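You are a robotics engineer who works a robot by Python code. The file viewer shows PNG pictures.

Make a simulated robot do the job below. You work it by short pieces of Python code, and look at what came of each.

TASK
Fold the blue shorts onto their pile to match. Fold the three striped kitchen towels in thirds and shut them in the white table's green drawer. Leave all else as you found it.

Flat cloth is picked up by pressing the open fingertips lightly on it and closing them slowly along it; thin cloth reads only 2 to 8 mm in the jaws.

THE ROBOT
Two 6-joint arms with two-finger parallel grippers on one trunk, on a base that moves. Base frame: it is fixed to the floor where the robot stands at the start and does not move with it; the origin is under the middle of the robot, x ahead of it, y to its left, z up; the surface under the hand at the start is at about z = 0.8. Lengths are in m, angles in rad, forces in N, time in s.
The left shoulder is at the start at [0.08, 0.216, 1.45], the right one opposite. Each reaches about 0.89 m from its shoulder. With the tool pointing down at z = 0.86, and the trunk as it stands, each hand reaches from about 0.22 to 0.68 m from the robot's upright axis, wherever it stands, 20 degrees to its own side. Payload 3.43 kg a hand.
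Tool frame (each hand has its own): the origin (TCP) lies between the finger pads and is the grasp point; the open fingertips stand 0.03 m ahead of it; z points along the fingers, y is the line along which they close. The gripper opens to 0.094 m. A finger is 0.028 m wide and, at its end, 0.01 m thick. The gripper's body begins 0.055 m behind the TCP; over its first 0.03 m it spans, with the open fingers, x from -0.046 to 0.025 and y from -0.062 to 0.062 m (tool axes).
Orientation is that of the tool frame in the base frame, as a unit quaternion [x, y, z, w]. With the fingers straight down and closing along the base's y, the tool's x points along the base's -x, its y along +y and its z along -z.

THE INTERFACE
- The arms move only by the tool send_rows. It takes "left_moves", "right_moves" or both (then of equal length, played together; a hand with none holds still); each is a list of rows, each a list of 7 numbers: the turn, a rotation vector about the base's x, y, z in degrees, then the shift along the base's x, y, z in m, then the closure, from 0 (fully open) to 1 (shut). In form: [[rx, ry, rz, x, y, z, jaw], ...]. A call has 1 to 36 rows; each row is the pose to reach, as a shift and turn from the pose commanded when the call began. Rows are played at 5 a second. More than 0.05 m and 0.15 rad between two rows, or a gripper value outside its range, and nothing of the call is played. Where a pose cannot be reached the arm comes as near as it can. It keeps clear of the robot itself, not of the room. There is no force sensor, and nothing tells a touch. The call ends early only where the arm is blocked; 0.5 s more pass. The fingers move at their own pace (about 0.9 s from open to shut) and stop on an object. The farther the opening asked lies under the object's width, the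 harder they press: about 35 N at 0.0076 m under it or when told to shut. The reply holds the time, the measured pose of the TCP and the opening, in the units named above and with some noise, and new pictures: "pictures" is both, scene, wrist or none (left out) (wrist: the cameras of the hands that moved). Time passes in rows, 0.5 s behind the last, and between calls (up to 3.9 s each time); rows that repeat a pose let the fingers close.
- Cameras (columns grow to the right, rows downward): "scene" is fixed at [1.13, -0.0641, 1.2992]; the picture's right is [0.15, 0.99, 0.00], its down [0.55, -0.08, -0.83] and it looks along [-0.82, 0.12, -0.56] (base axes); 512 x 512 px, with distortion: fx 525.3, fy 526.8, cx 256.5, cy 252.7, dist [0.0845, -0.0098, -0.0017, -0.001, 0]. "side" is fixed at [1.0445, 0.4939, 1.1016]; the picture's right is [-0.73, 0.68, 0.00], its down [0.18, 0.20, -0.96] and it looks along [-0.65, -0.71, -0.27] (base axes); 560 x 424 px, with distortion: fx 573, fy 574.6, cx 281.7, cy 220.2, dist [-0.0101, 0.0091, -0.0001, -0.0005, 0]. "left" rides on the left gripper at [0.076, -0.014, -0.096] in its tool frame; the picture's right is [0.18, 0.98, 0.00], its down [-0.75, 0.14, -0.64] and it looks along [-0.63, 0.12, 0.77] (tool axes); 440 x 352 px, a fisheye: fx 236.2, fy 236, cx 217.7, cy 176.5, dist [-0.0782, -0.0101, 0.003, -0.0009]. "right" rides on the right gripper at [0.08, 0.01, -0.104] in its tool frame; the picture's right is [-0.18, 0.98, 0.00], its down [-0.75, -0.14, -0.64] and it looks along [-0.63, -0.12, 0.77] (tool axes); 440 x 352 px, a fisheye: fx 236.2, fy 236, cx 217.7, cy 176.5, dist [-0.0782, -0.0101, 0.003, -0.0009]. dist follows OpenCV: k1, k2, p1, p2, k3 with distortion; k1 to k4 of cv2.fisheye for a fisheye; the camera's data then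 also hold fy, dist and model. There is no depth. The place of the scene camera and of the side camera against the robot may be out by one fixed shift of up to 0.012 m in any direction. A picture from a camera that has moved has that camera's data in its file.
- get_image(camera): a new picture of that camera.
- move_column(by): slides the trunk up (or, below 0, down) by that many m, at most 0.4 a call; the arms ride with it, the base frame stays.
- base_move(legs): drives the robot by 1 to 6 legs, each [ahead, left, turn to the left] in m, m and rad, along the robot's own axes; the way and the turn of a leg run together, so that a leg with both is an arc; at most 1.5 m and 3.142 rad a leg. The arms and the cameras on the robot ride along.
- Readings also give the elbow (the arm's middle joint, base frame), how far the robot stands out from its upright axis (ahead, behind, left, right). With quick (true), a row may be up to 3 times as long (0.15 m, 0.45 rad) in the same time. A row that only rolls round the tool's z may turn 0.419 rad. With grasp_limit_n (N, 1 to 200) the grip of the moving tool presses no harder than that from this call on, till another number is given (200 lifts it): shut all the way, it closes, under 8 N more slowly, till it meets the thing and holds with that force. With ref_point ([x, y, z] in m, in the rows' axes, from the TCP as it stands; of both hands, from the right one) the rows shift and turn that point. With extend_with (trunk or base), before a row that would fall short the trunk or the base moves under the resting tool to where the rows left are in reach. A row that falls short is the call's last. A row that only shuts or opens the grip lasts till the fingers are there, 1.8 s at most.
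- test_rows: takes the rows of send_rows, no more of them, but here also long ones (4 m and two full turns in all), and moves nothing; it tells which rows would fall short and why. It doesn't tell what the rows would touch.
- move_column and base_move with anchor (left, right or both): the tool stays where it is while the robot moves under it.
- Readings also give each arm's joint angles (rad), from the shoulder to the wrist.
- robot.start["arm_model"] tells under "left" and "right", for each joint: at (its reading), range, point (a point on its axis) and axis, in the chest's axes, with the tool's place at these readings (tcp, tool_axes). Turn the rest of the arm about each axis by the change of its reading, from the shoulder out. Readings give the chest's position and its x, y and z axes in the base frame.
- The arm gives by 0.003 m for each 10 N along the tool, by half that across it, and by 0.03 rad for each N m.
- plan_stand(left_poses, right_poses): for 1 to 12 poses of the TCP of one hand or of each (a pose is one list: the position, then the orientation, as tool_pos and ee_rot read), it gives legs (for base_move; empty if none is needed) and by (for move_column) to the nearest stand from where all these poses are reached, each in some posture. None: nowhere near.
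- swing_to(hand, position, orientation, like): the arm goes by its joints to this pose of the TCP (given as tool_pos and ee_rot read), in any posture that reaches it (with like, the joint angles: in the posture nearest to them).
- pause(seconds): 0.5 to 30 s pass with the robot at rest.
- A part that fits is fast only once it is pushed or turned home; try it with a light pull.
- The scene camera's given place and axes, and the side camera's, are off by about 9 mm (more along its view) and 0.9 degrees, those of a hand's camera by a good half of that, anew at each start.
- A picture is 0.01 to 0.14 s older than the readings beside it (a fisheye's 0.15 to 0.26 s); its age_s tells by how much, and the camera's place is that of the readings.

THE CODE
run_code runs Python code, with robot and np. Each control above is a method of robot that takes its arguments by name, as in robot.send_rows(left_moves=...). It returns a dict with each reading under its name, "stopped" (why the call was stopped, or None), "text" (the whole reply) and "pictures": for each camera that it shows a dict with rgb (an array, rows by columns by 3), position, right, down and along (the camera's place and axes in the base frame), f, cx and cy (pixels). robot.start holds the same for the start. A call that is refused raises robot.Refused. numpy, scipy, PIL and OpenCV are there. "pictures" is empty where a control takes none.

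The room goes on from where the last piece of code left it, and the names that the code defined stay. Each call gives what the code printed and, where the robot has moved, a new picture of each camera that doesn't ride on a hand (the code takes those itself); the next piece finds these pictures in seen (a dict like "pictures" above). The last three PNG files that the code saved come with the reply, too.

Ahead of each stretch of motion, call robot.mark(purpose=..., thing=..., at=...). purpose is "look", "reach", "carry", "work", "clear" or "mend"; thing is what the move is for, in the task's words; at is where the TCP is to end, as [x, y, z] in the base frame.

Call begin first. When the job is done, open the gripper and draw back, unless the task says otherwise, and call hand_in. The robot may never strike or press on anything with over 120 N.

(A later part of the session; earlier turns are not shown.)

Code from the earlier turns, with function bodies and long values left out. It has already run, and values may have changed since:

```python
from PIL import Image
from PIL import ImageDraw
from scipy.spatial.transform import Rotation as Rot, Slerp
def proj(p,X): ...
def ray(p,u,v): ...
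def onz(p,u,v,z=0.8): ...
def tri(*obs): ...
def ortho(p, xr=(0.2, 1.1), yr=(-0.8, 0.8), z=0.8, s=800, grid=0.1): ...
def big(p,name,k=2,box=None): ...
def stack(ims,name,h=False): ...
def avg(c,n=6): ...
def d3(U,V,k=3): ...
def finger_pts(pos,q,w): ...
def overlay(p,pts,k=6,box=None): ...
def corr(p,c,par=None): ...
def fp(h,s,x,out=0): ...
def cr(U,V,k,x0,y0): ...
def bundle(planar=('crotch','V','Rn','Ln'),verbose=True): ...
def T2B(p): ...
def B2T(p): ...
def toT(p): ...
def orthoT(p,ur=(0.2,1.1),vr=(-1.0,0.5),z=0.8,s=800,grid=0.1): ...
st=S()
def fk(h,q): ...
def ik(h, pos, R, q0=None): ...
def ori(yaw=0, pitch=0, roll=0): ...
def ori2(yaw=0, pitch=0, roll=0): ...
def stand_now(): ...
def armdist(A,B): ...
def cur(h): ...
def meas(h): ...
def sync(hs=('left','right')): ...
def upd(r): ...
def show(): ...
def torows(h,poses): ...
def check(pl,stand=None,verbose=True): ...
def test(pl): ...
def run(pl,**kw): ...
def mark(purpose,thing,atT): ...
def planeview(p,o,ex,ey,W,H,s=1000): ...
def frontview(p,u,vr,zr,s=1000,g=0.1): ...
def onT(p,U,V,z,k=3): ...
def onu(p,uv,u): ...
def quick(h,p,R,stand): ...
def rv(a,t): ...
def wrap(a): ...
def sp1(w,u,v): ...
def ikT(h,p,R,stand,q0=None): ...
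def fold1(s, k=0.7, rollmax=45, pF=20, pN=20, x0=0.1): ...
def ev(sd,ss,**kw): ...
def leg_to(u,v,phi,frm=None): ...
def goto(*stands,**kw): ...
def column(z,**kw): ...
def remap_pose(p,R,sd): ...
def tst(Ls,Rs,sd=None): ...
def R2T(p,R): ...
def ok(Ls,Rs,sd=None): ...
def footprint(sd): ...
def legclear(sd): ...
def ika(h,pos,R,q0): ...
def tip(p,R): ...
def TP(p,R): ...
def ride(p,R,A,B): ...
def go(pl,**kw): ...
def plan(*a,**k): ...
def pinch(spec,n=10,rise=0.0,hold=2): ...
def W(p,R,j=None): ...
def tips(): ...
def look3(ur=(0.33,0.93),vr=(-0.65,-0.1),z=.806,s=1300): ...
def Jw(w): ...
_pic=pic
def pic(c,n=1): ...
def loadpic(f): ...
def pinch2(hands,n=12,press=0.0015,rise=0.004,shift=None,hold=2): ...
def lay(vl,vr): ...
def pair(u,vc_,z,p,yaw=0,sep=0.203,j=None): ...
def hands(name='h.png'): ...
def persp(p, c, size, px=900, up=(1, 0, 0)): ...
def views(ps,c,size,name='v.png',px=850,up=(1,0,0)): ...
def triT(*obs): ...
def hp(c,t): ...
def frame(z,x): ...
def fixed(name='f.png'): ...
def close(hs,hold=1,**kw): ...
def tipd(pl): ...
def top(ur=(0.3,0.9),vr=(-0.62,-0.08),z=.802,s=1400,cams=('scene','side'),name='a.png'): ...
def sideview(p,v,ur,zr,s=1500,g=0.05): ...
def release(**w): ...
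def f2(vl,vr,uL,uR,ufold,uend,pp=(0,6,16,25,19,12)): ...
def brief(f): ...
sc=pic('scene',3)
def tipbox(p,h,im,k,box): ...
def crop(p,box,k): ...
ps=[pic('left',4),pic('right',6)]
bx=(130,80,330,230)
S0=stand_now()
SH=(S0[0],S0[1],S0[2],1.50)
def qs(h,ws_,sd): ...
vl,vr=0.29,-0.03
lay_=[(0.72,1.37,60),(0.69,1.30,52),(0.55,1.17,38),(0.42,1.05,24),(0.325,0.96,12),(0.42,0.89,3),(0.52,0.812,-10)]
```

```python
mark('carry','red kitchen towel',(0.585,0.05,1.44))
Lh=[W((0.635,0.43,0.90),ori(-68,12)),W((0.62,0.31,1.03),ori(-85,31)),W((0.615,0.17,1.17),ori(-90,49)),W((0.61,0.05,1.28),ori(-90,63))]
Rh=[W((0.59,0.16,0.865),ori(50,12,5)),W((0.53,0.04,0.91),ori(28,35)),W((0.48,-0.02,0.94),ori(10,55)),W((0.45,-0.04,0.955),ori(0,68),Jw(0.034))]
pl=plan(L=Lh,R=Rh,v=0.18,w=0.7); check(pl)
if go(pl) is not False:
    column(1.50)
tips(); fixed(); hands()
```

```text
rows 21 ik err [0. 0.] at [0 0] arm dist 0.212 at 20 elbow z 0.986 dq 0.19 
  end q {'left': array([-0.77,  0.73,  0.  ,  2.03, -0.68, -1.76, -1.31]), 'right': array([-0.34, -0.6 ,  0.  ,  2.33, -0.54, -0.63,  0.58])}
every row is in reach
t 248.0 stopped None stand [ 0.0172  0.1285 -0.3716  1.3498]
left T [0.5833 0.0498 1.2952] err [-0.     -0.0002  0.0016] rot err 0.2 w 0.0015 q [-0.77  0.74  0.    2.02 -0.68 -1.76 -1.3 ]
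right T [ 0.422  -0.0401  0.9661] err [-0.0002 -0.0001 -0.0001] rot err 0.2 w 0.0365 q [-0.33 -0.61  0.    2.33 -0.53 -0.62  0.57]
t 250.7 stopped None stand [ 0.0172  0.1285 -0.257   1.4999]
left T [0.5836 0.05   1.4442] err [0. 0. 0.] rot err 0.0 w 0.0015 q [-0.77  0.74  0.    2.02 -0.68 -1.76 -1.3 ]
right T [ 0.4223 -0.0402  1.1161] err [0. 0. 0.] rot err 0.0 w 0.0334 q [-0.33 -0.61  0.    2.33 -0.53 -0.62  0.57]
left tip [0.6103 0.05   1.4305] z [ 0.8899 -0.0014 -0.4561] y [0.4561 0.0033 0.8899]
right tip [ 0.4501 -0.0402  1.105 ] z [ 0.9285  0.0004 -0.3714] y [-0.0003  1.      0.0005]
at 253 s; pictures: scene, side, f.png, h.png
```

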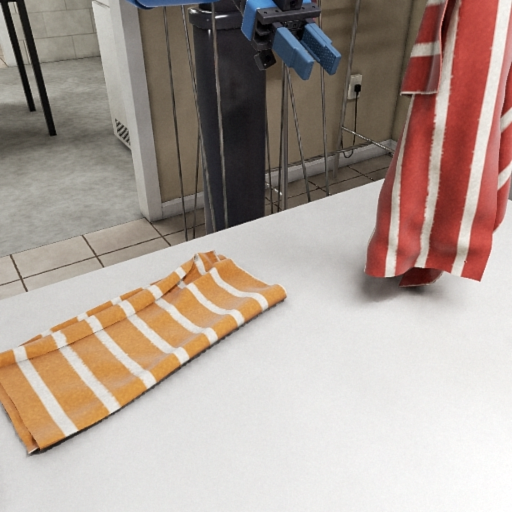

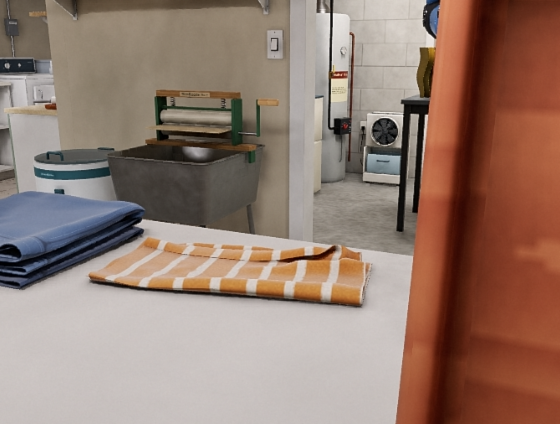

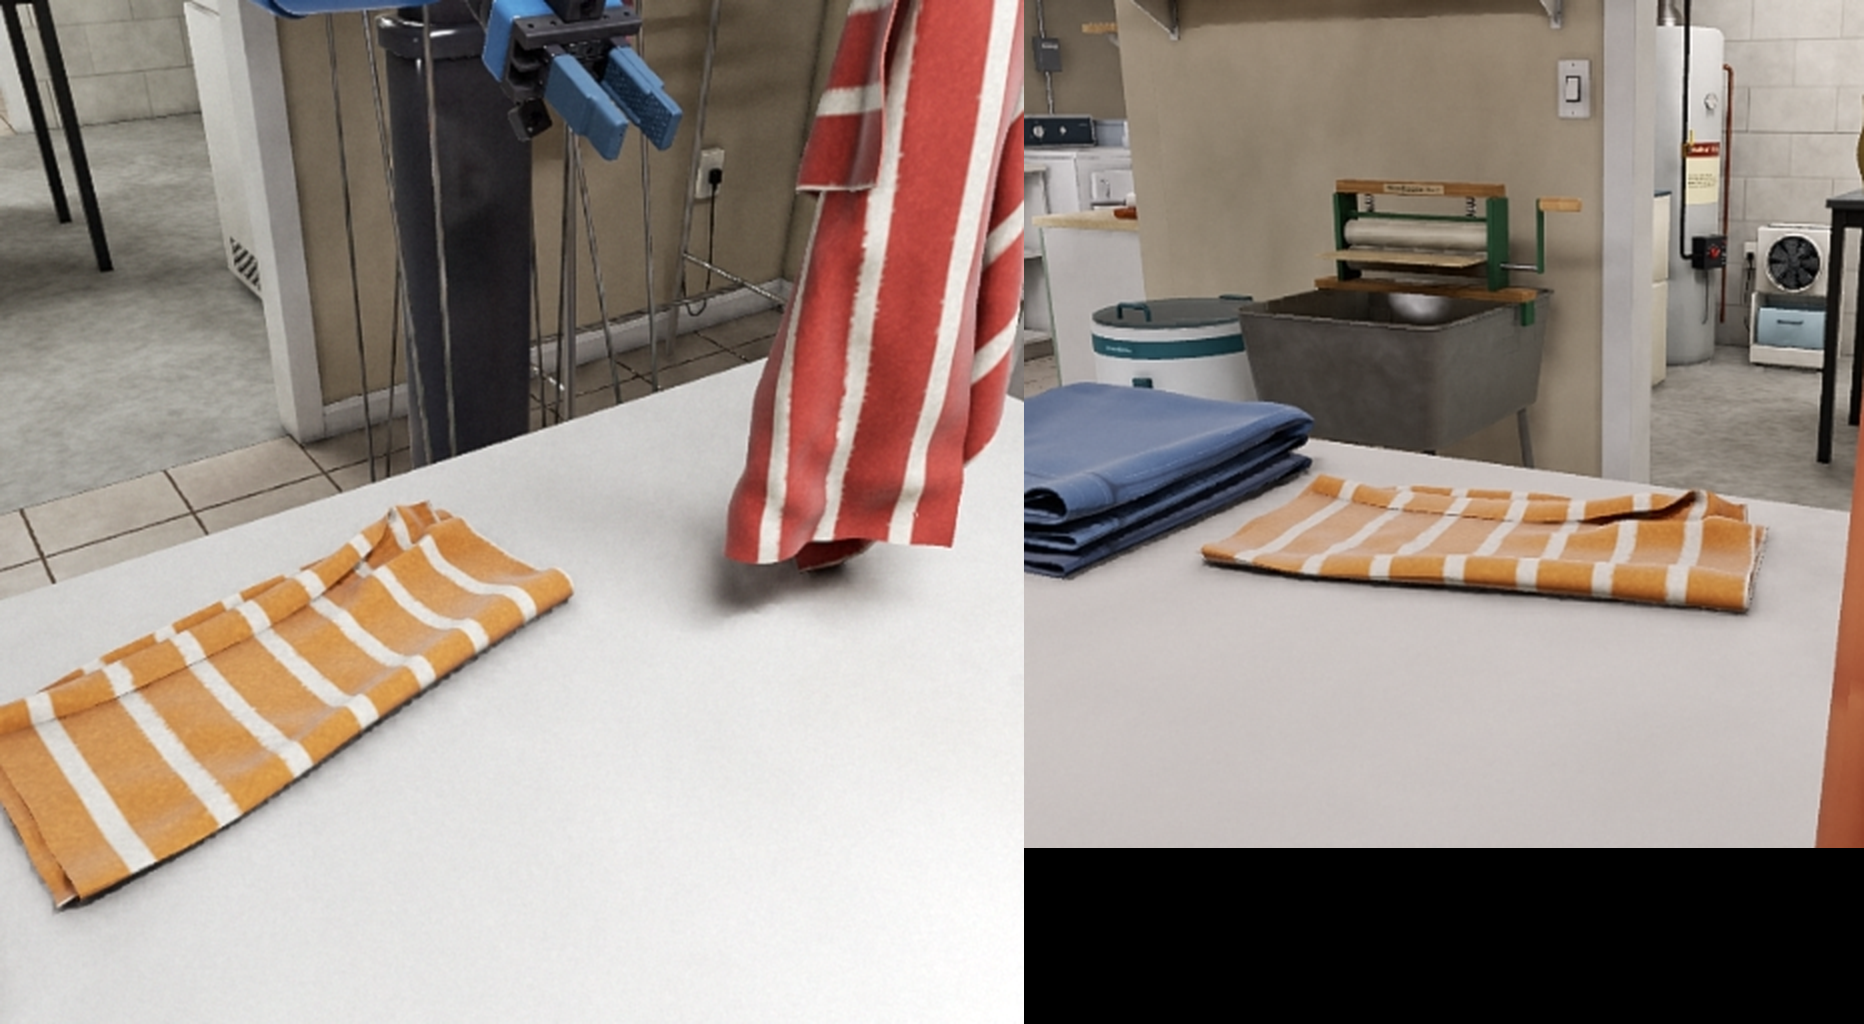

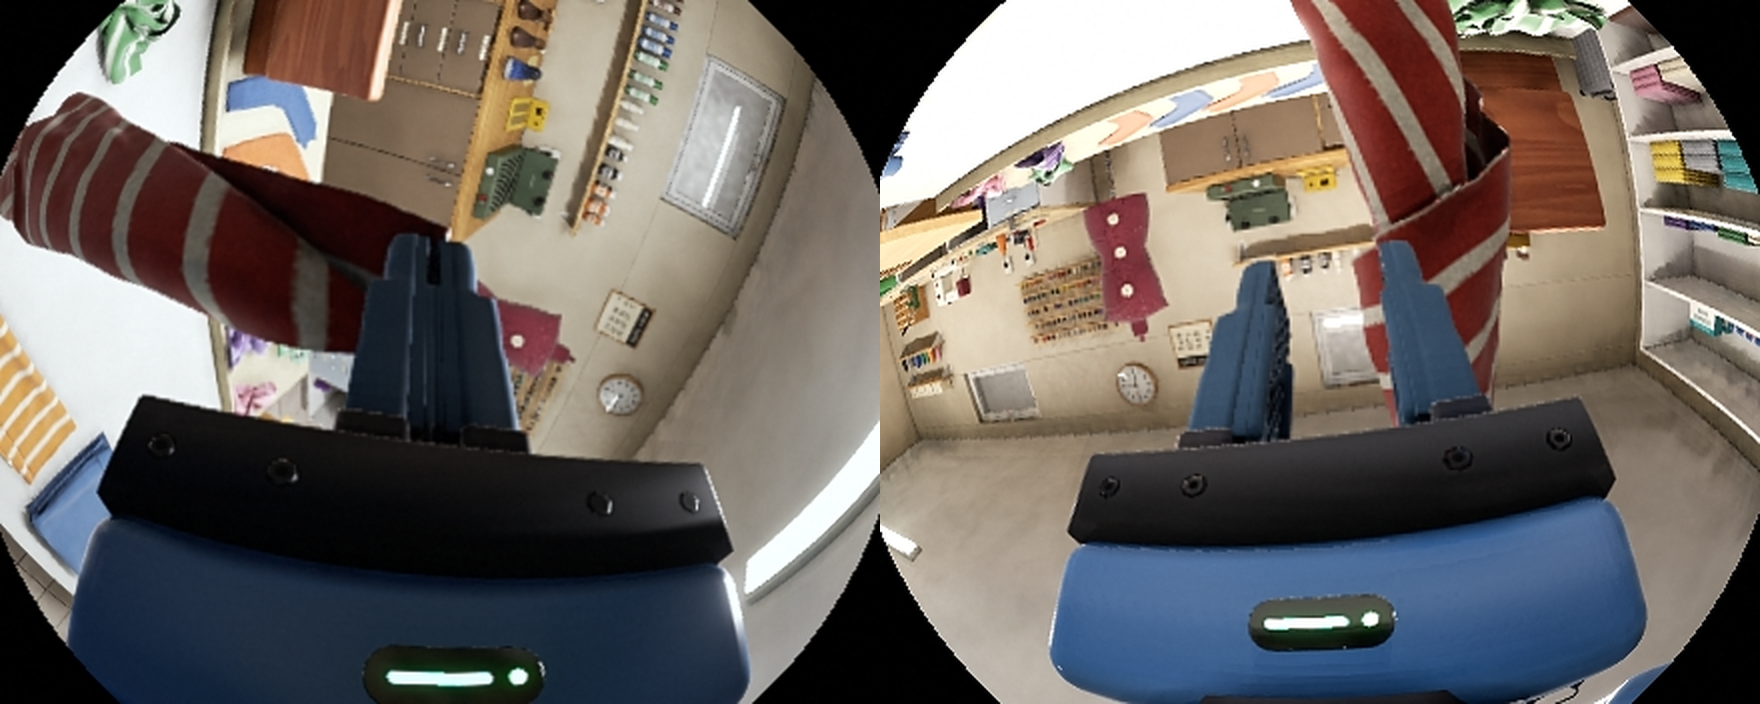

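```python
ps=[pic('scene',5),pic('right',5),pic('left',4)]
VH=views(ps,(0.575,0.01,1.12),0.22,'v.png',px=620,up=(0,0,1))
VG=views(ps[:2],(0.575,0.0,1.11),0.12,'v2.png',px=800,up=(0,0,1))
```

```text
at 253 s; pictures: v.png, v2.png
```

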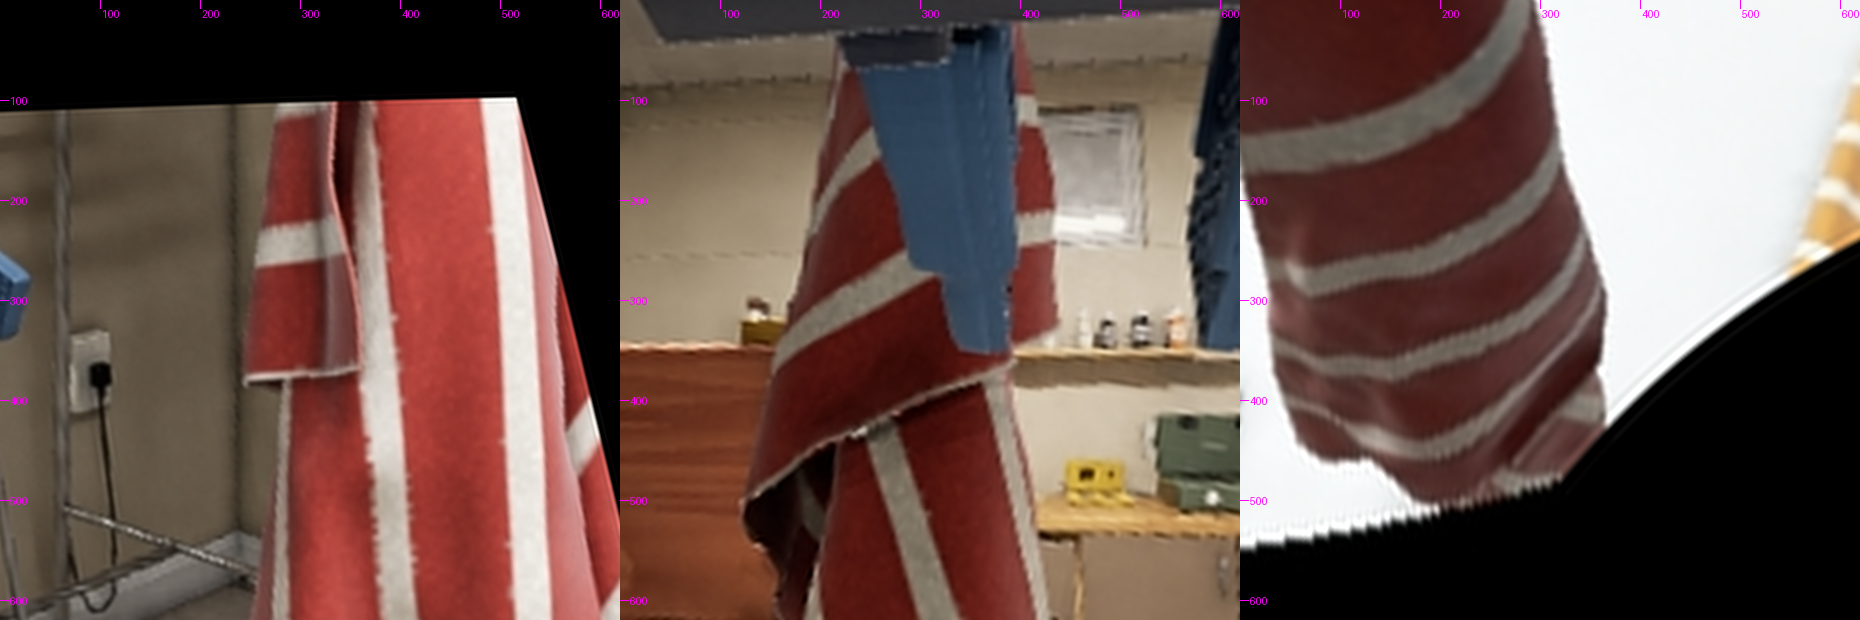

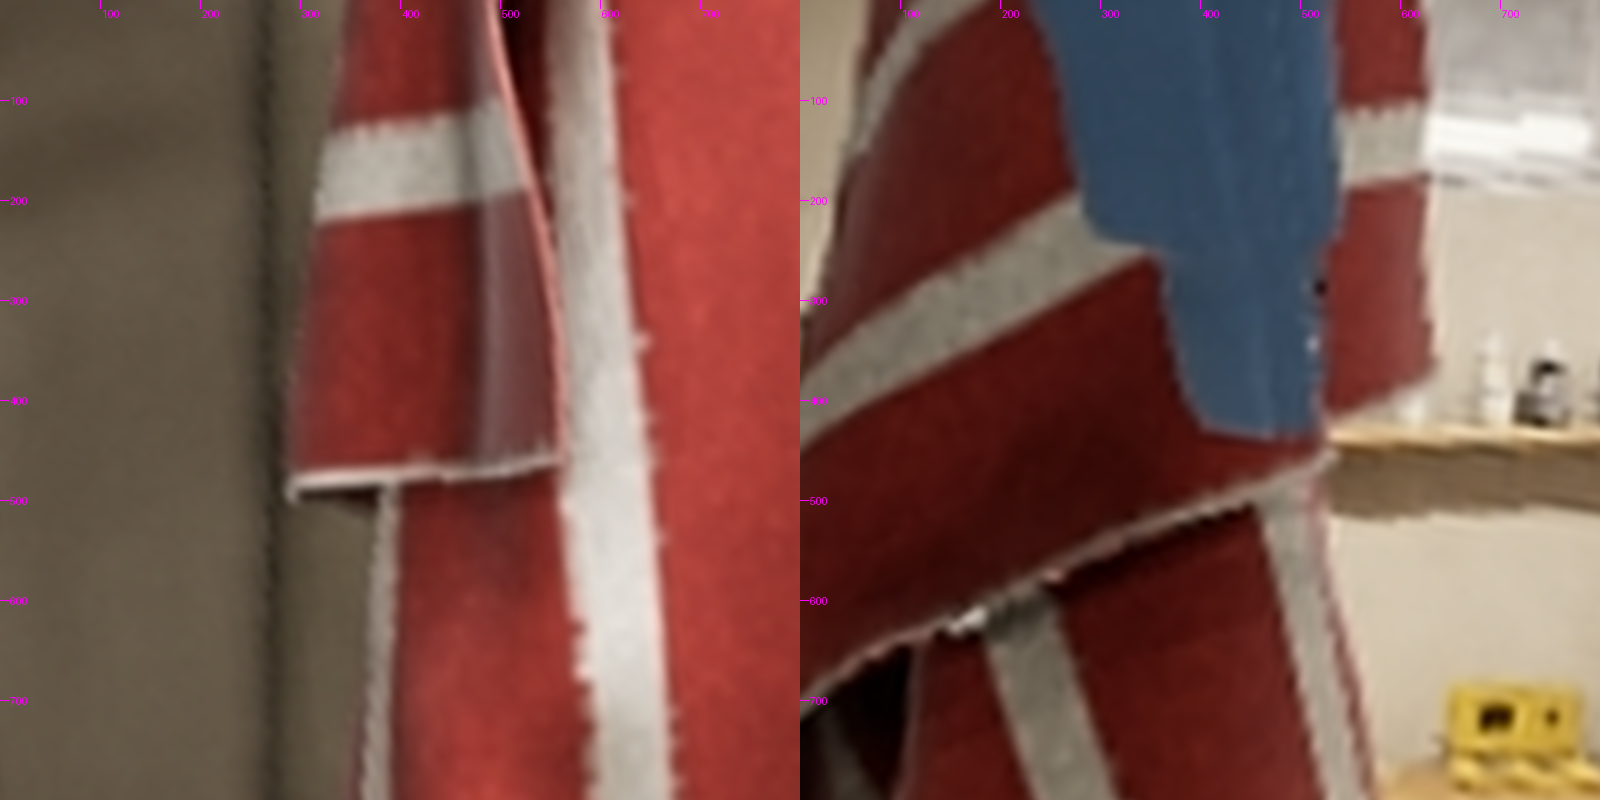

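```python
Dp=triT((VG[0],560,462),(VG[1],637,372)); print('D',Dp)
print('stripe lo',triT((VG[0],530,187),(VG[1],625,178)))
print('stripe hi',triT((VG[0],502,98),(VG[1],625,103)))
# the hem line: intersect rays of the right view with the plane of the scene view's hem line
def plane_pts(pa,a0,a1,pb,bs):
    A_=toT(pa); r0=ray(A_,*a0); r1=ray(A_,*a1); n_=np.cross(r0,r1); o=np.array(A_['position']); B_=toT(pb); out=[]
    for b in bs:
        r=ray(B_,*b); ob=np.array(B_['position']); t=np.dot(o-ob,n_)/np.dot(r,n_); out.append(ob+t*r)
    return np.array(out)
X=plane_pts(VG[0],(560,462),(295,490),VG[1],[(637,372),(585,395),(530,420),(520,462),(450,497),(380,520),(250,578),(100,652)])
print(X.round(4)); print(proj(toT(VG[0]),X).round())
```

```text
D (array([ 0.6365, -0.0368,  1.121 ]), [0.0002, 0.0002])
stripe lo (array([ 0.6293, -0.0348,  1.1563]), [0.001, 0.001])
stripe hi (array([ 0.6244, -0.035 ,  1.1683]), [0.0006, 0.0006])
[[ 0.6388 -0.0368  1.1214]
 [ 0.6237 -0.0274  1.1157]
 [ 0.6085 -0.0184  1.1099]
 [ 0.5756 -0.018   1.1005]
 [ 0.5594 -0.0088  1.0945]
 [ 0.552   0.0003  1.0909]
 [ 0.5311  0.0144  1.0828]
 [ 0.5076  0.0274  1.0741]]
[[573. 461.]
 [532. 465.]
 [490. 469.]
 [322. 487.]
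 [284. 491.]
 [289. 491.]
 [254. 494.]
 [205. 500.]]
at 253 s; pictures: none, as the robot has not moved
```

```python
mark('reach','red kitchen towel',(0.49,-0.125,1.175))
Rz=lambda a: Rot.from_euler('z',a,degrees=True)
RL0=ori(-90,63)
Lh=[W((0.615,0.055,1.442),Rz(-40)*RL0),W((0.62,0.06,1.448),Rz(-80)*ori(-90,66))]
Rh=[W((0.475,-0.085,1.135),Rz(35)*ori(0,69)),W((0.505,-0.10,1.165),Rz(68)*ori(0,70),Jw(0.034))]
pl=plan(L=Lh,R=Rh,v=0.12,w=0.55); check(pl)
go(pl); tips(); 
ps=[pic('scene',5),pic('right',5)]
VH=views(ps,(0.55,0.01,1.14),0.22,'v.png',px=800,up=(0,0,1)); hands()
```

```text
rows 16 ik err [0. 0.] at [0 0] arm dist 0.218 at 0 elbow z 1.136 dq 0.46 
  end q {'left': array([-0.14,  0.85,  0.  ,  1.76,  1.09, -1.78, -2.09]), 'right': array([ 0.58,  0.14,  0.  ,  1.86,  1.32, -1.89, -1.22])}
right hand would fall short: row 6, 7, 8, 9, 10, 11, 12, 13, 14, 15, 16 (row 6: the arm would meet the robot's body; short by 0.01 m and 0.087 rad; another posture of the arm reaches the last pose; with extend_with the robot looks for a place from which the rows are in reach)
rows 16 ik err [0. 0.] at [0 0] arm dist 0.218 at 0 elbow z 1.136 dq 0.46 
  end q {'left': array([-0.14,  0.85,  0.  ,  1.76,  1.09, -1.78, -2.09]), 'right': array([ 0.58,  0.14,  0.  ,  1.86,  1.32, -1.89, -1.22])}
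NOT RUN
left tip [0.6103 0.05   1.4305] z [ 0.8899 -0.0014 -0.4561] y [0.4561 0.0033 0.8899]
right tip [ 0.4501 -0.0402  1.105 ] z [ 0.9285  0.0004 -0.3714] y [-0.0003  1.      0.0005]
at 253 s; pictures: scene, side, v.png, h.png
```

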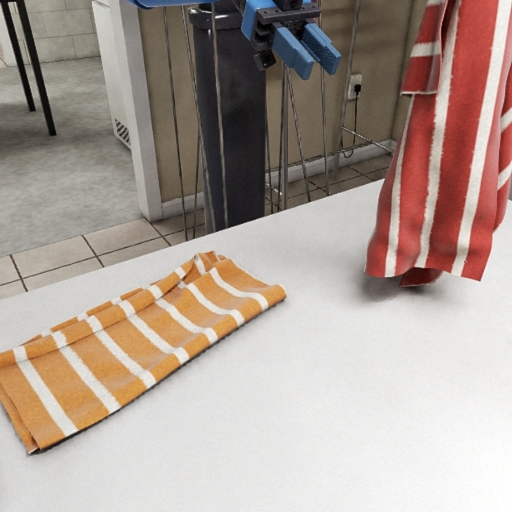

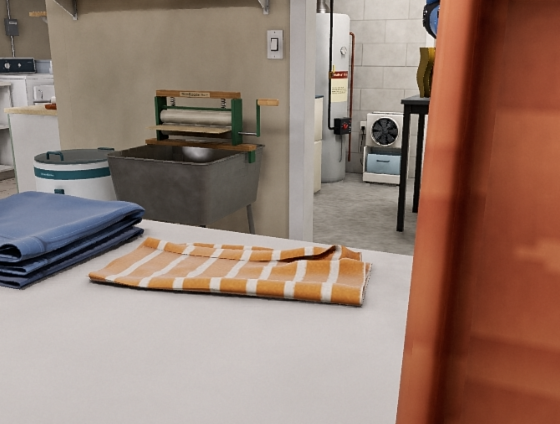

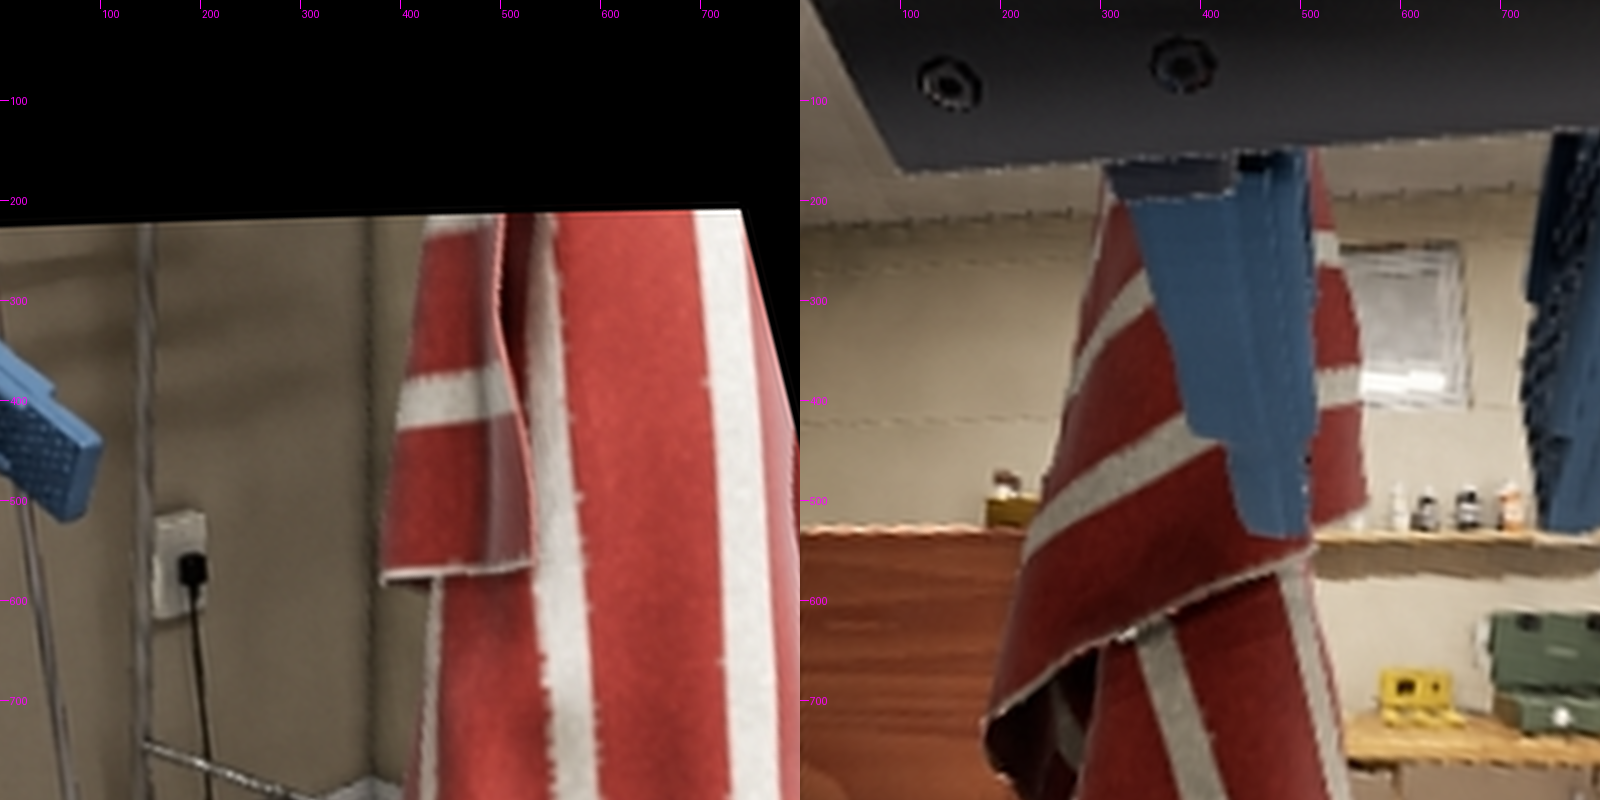

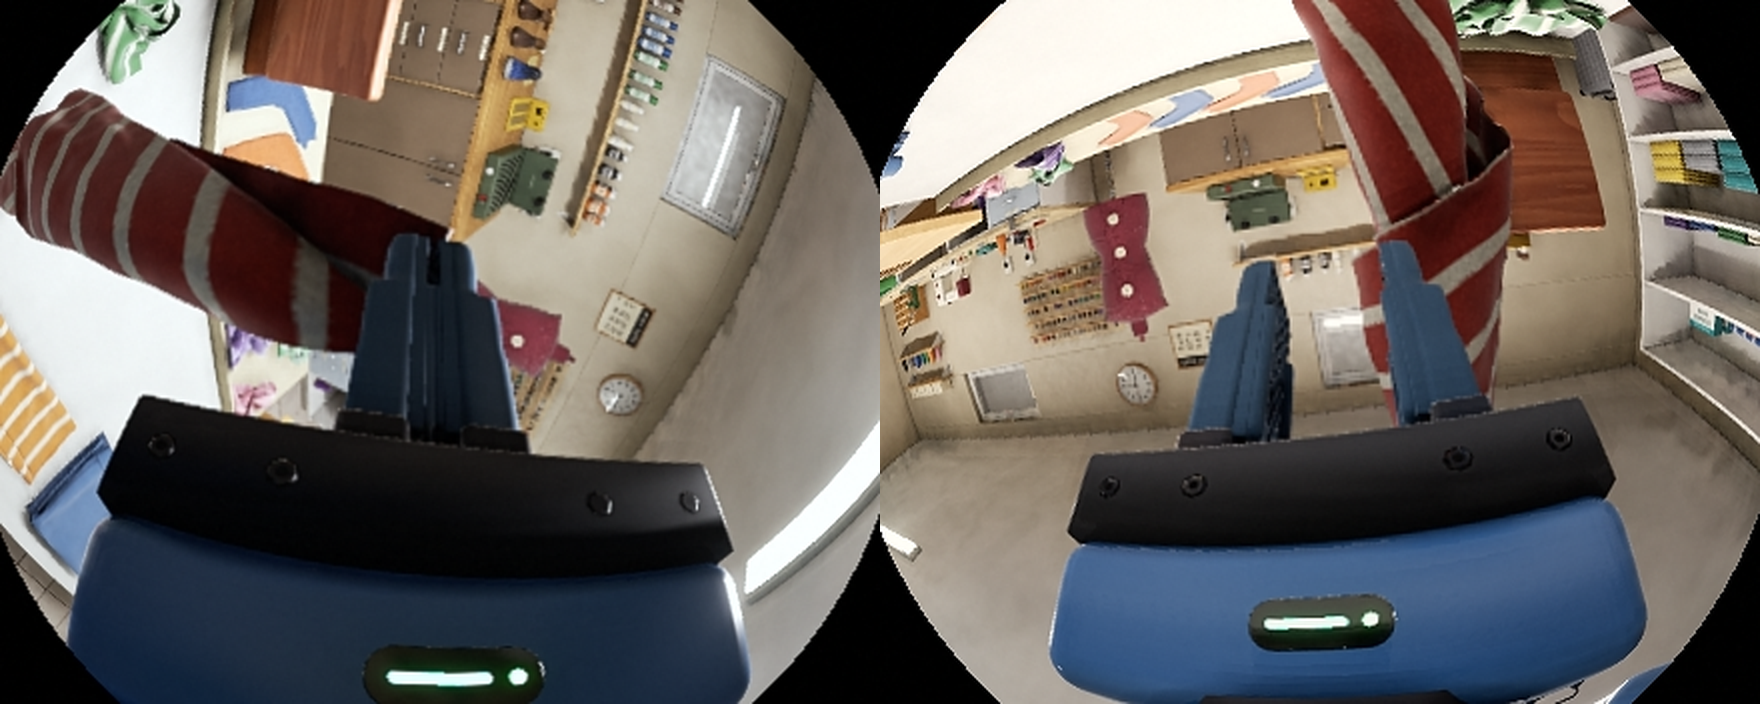

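```python
Lh=[W((0.63,0.058,1.442),Rz(-35)*RL0),W((0.65,0.065,1.448),Rz(-85)*ori(-90,66))]
Rh=[W((0.545,-0.11,1.125),Rz(16)*ori(0,66)),W((0.525,-0.095,1.165),Rz(62)*ori(0,70),Jw(0.034))]
pl=plan(L=Lh,R=Rh,v=0.12,w=0.55); check(pl)
if go(pl) is not False:
    tips(); 
    ps=[pic('scene',5),pic('right',5)]
    VH=views(ps,(0.58,0.015,1.14),0.22,'v.png',px=800,up=(0,0,1)); hands()
```

```text
rows 17 ik err [0. 0.] at [0 0] arm dist 0.217 at 0 elbow z 1.136 dq 0.31 
  end q {'left': array([-0.12,  0.94,  0.  ,  1.55,  1.15, -1.78, -2.23]), 'right': array([ 0.55,  0.12,  0.  ,  1.89,  1.28, -1.77, -1.18])}
every row is in reach
t 257.2 stopped None stand [ 0.0172  0.1285 -0.3716  1.5   ]
left T [0.6476 0.0923 1.461 ] err [-0.0001 -0.      0.0008] rot err 0.4 w 0.0015 q [-0.12  0.93  0.    1.55  1.15 -1.77 -2.23]
right T [ 0.5116 -0.1203  1.1754] err [-0.0002 -0.0004  0.0001] rot err 0.4 w 0.0334 q [ 0.56  0.12  0.    1.89  1.28 -1.78 -1.18]
left tip [0.65   0.0649 1.449 ] z [ 0.083  -0.9126 -0.4004] y [ 0.0341 -0.399   0.9163]
right tip [ 0.525  -0.0955  1.1652] z [ 0.4462  0.8274 -0.3412] y [-0.8799  0.4752  0.0018]
at 259 s; pictures: scene, side, v.png, h.png
```

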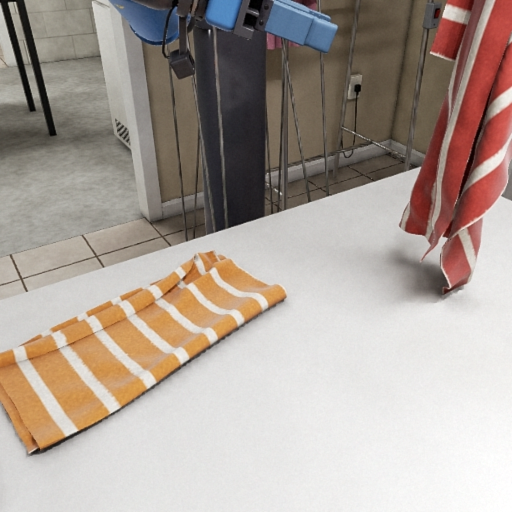

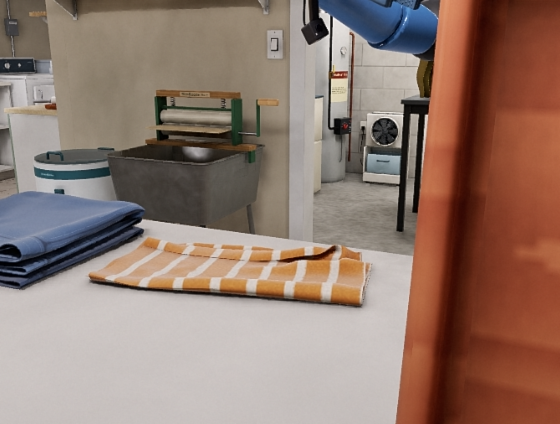

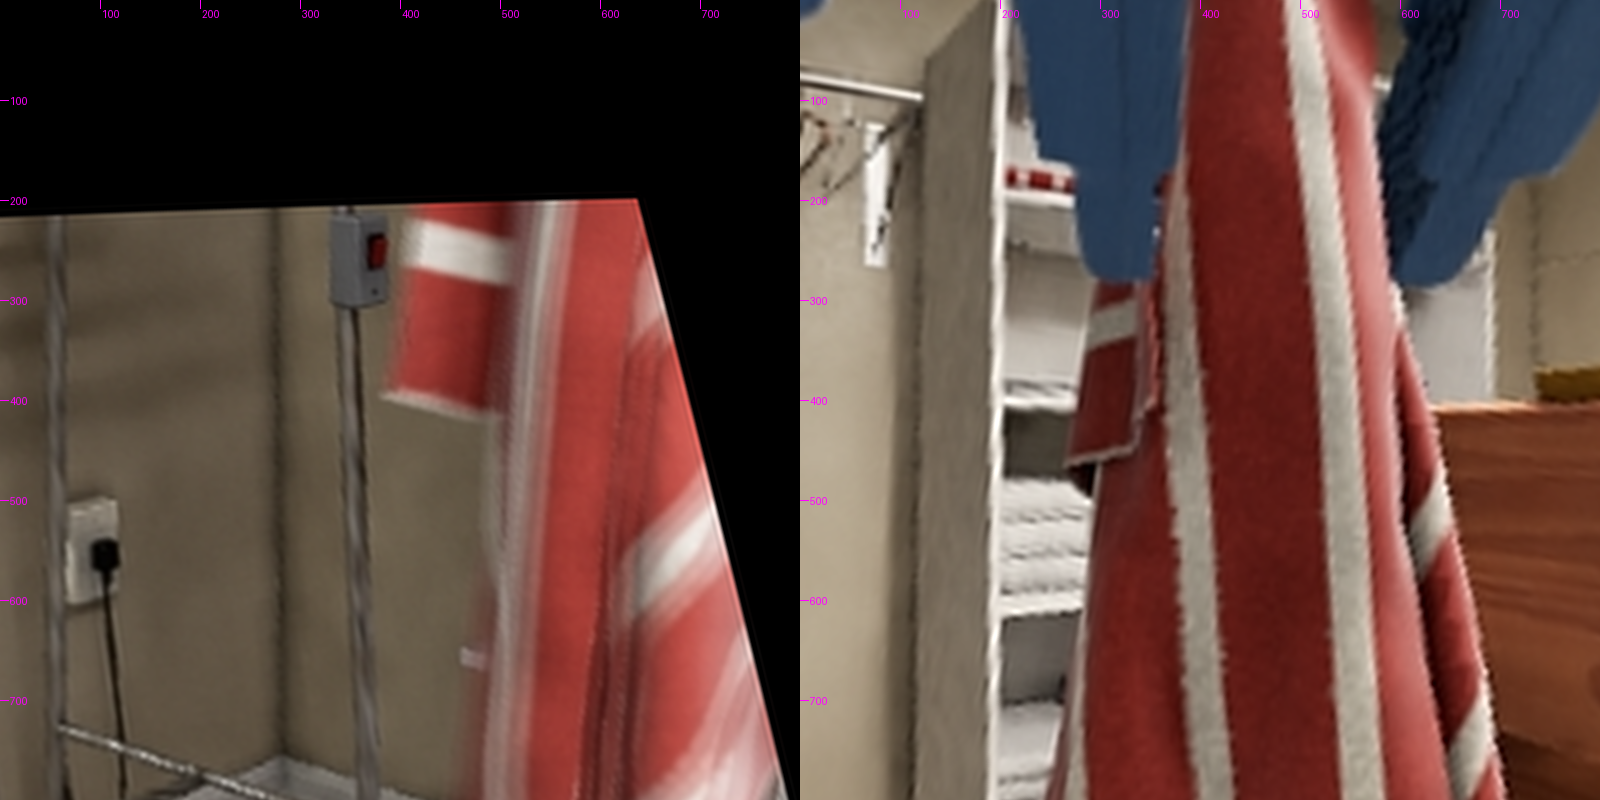

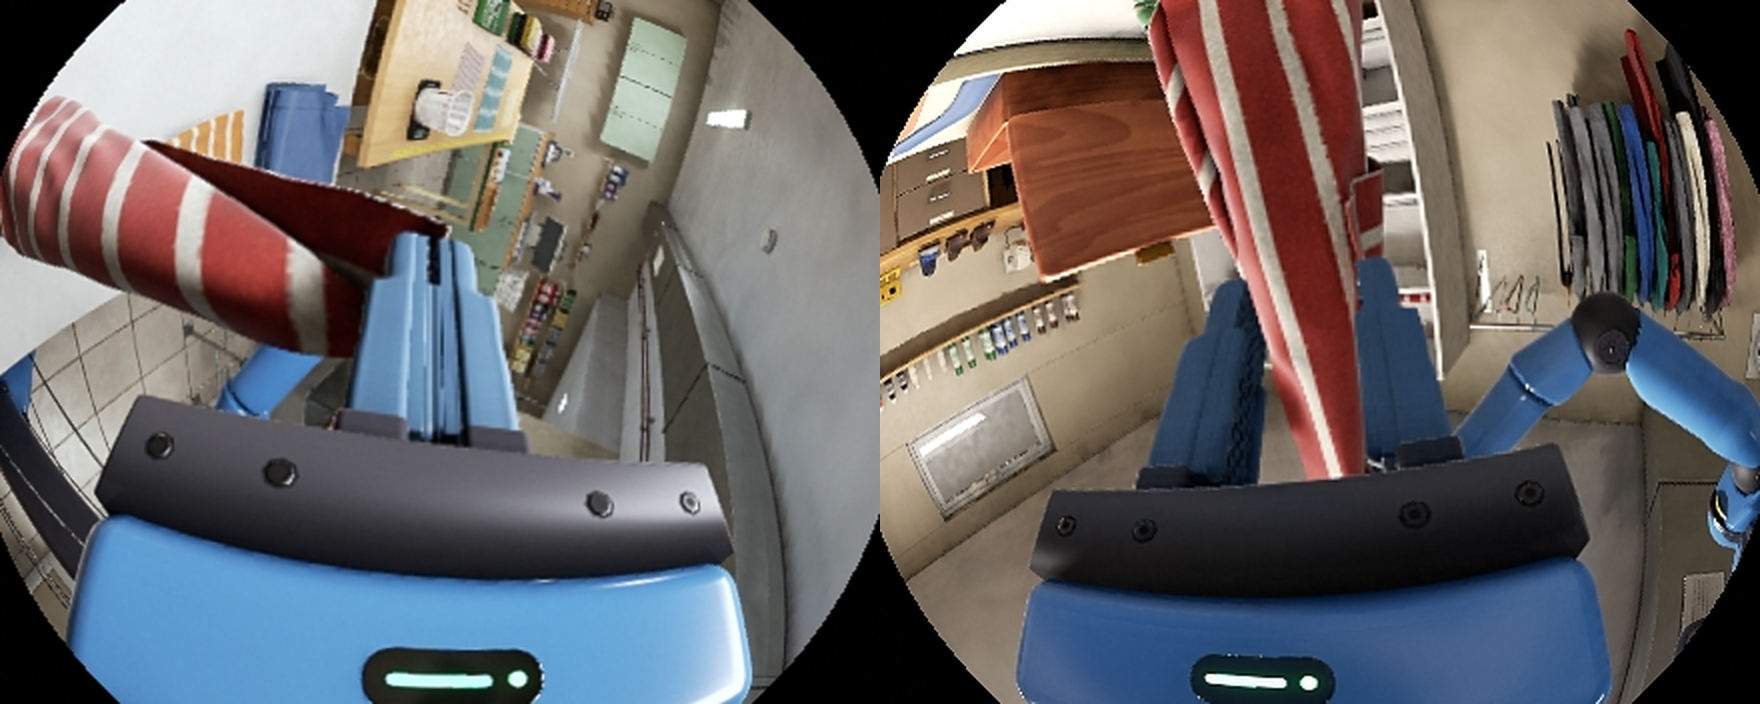

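```python
ps=[pic('scene',4),pic('right',4)]
VG=views(ps,(0.585,0.035,1.15),0.12,'v.png',px=800,up=(0,0,1))
bx=(130,80,330,260)
stack([tipbox(ps[1],'right',crop(ps[1],bx,5),5,bx)],'a.png',True)
pT=toT(ps[1]); pos,R_=meas('right')[:2]
print(R_.inv().apply(np.array(pT['position'])-pos), R_.inv().apply(pT['along']), R_.inv().apply(pT['right']), ps[1]['cx'],ps[1]['cy'])
brief(_pic)
```

```text
[ 0.0824  0.0191 -0.0963] [-0.6289 -0.1212  0.768 ] [-0.1865  0.9825  0.0024] 217.7 176.5
corr + NULL avg + NULL c, n call c call =>p, p; P c =>; p return
at 259 s; pictures: v.png, a.png
```

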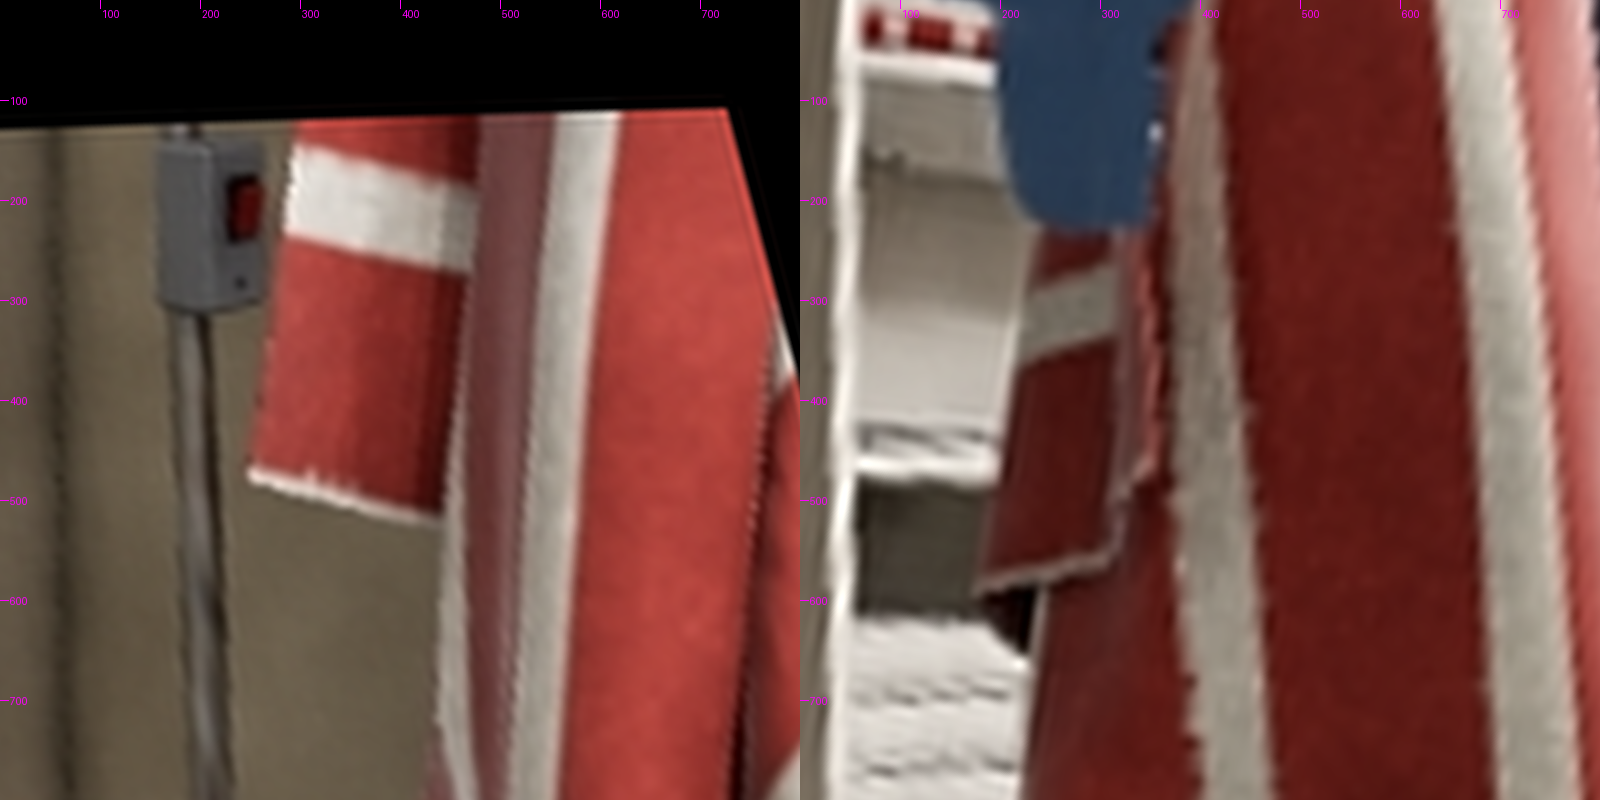

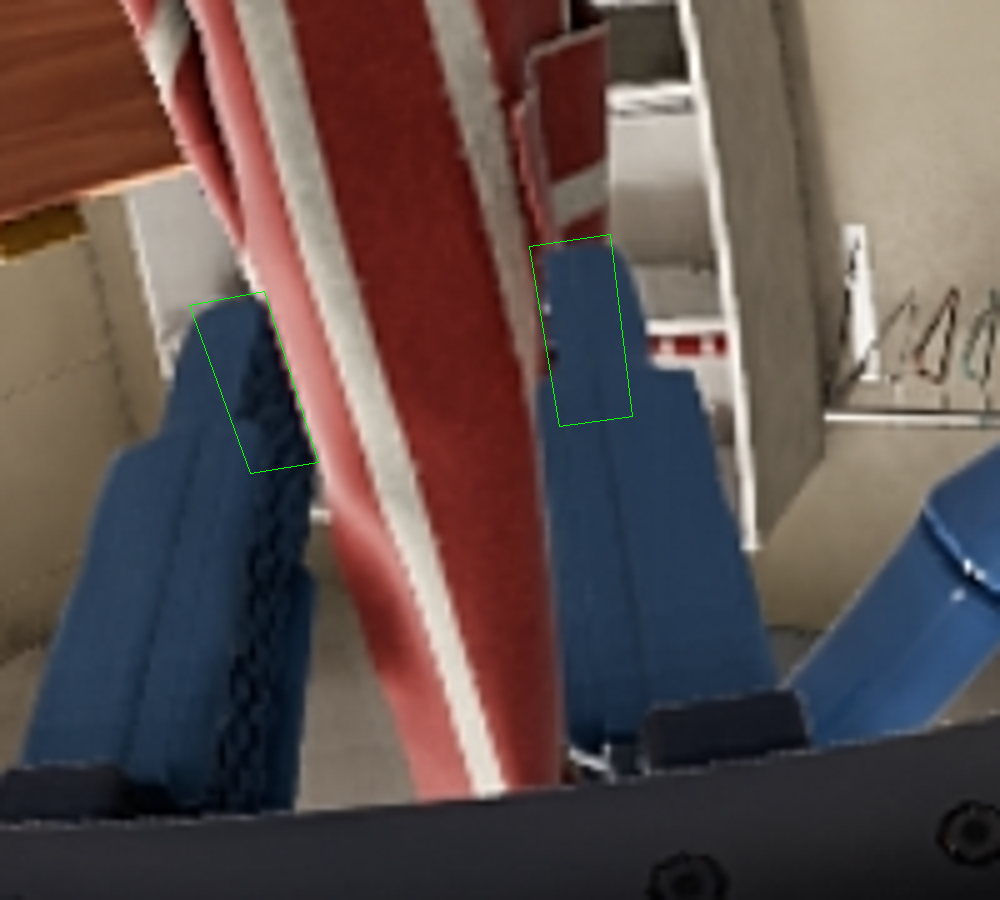

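```python
Dp=triT((VG[0],249,475),(VG[1],352,468)); print('D',Dp)
X=plane_pts(VG[0],(249,475),(440,520),VG[1],[(352,468),(335,485),(318,505),(315,550),(290,565),(250,573)])
print(X.round(4)); print(proj(toT(VG[0]),X).round())
X=plane_pts(VG[0],(249,475),(300,125),VG[1],[(352,468),(355,400),(357,340),(350,280),(345,240)])
print(X.round(4)); print(proj(toT(VG[0]),X).round())
```

```text
D (array([0.5684, 0.0196, 1.1389]), [0.0002, 0.0002])
[[0.5679 0.0188 1.139 ]
 [0.5687 0.0252 1.1368]
 [0.5702 0.033  1.1341]
 [0.5796 0.0517 1.1274]
 [0.5789 0.0589 1.1249]
 [0.574  0.0632 1.1236]]
[[243. 474.]
 [275. 481.]
 [315. 491.]
 [440. 520.]
 [465. 526.]
 [457. 524.]]
[[0.5684 0.0197 1.1391]
 [0.5694 0.0207 1.1486]
 [0.5703 0.0216 1.1571]
 [0.5703 0.0237 1.1658]
 [0.5702 0.0251 1.1717]]
[[249. 473.]
 [258. 411.]
 [267. 355.]
 [275. 295.]
 [281. 255.]]
at 259 s; pictures: none, as the robot has not moved
```

```python
Rg=Rz(75)*ori(0,71); d_=Rg.apply([0,0,1]); G_=np.array([0.572,0.0435,1.1485])
mark('reach','red kitchen towel',G_-0.03*d_)
Rh=[W(G_-0.065*d_,Rg,Jw(0.028)),W(G_,Rg,Jw(0.028))]
pl=plan(R=Rh,v=0.09); check(pl)
if go(pl) is not False:
    tips()
    ps=[pic('scene',3),pic('right',3)]
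    bx=(130,60,330,240)
    VG=views(ps[:1],(0.575,0.035,1.15),0.14,'v.png',px=800,up=(0,0,1))
    stack([tipbox(ps[1],'right',crop(ps[1],bx,5),5,bx)],'a.png',True)
```

```text
rows 12 ik err [0. 0.] at [0 0] arm dist 0.322 at 9 elbow z 1.145 dq 0.04 
  end q {'left': array([-0.11,  0.93,  0.  ,  1.55,  1.15, -1.78, -2.23]), 'right': array([ 0.19,  0.22,  0.  ,  1.69,  1.24, -1.62, -1.23])}
every row is in reach
t 261.9 stopped None stand [ 0.0172  0.1285 -0.257   1.5   ]
left T [0.6474 0.0921 1.4611] err [-0.0002 -0.0002  0.0009] rot err 0.5 w 0.0015 q [-0.12  0.93  0.    1.56  1.15 -1.77 -2.22]
right T [0.5644 0.0152 1.1587] err [-0.0002 -0.0009  0.0004] rot err 0.2 w 0.0274 q [ 0.2   0.22  0.    1.69  1.24 -1.63 -1.23]
left tip [0.65   0.0648 1.449 ] z [ 0.086  -0.9117 -0.4018] y [ 0.0345 -0.4003  0.9157]
right tip [0.5718 0.0426 1.1489] z [ 0.2462  0.912  -0.3281] y [-0.9655  0.2603 -0.001 ]
at 262 s; pictures: scene, side, v.png, a.png
```

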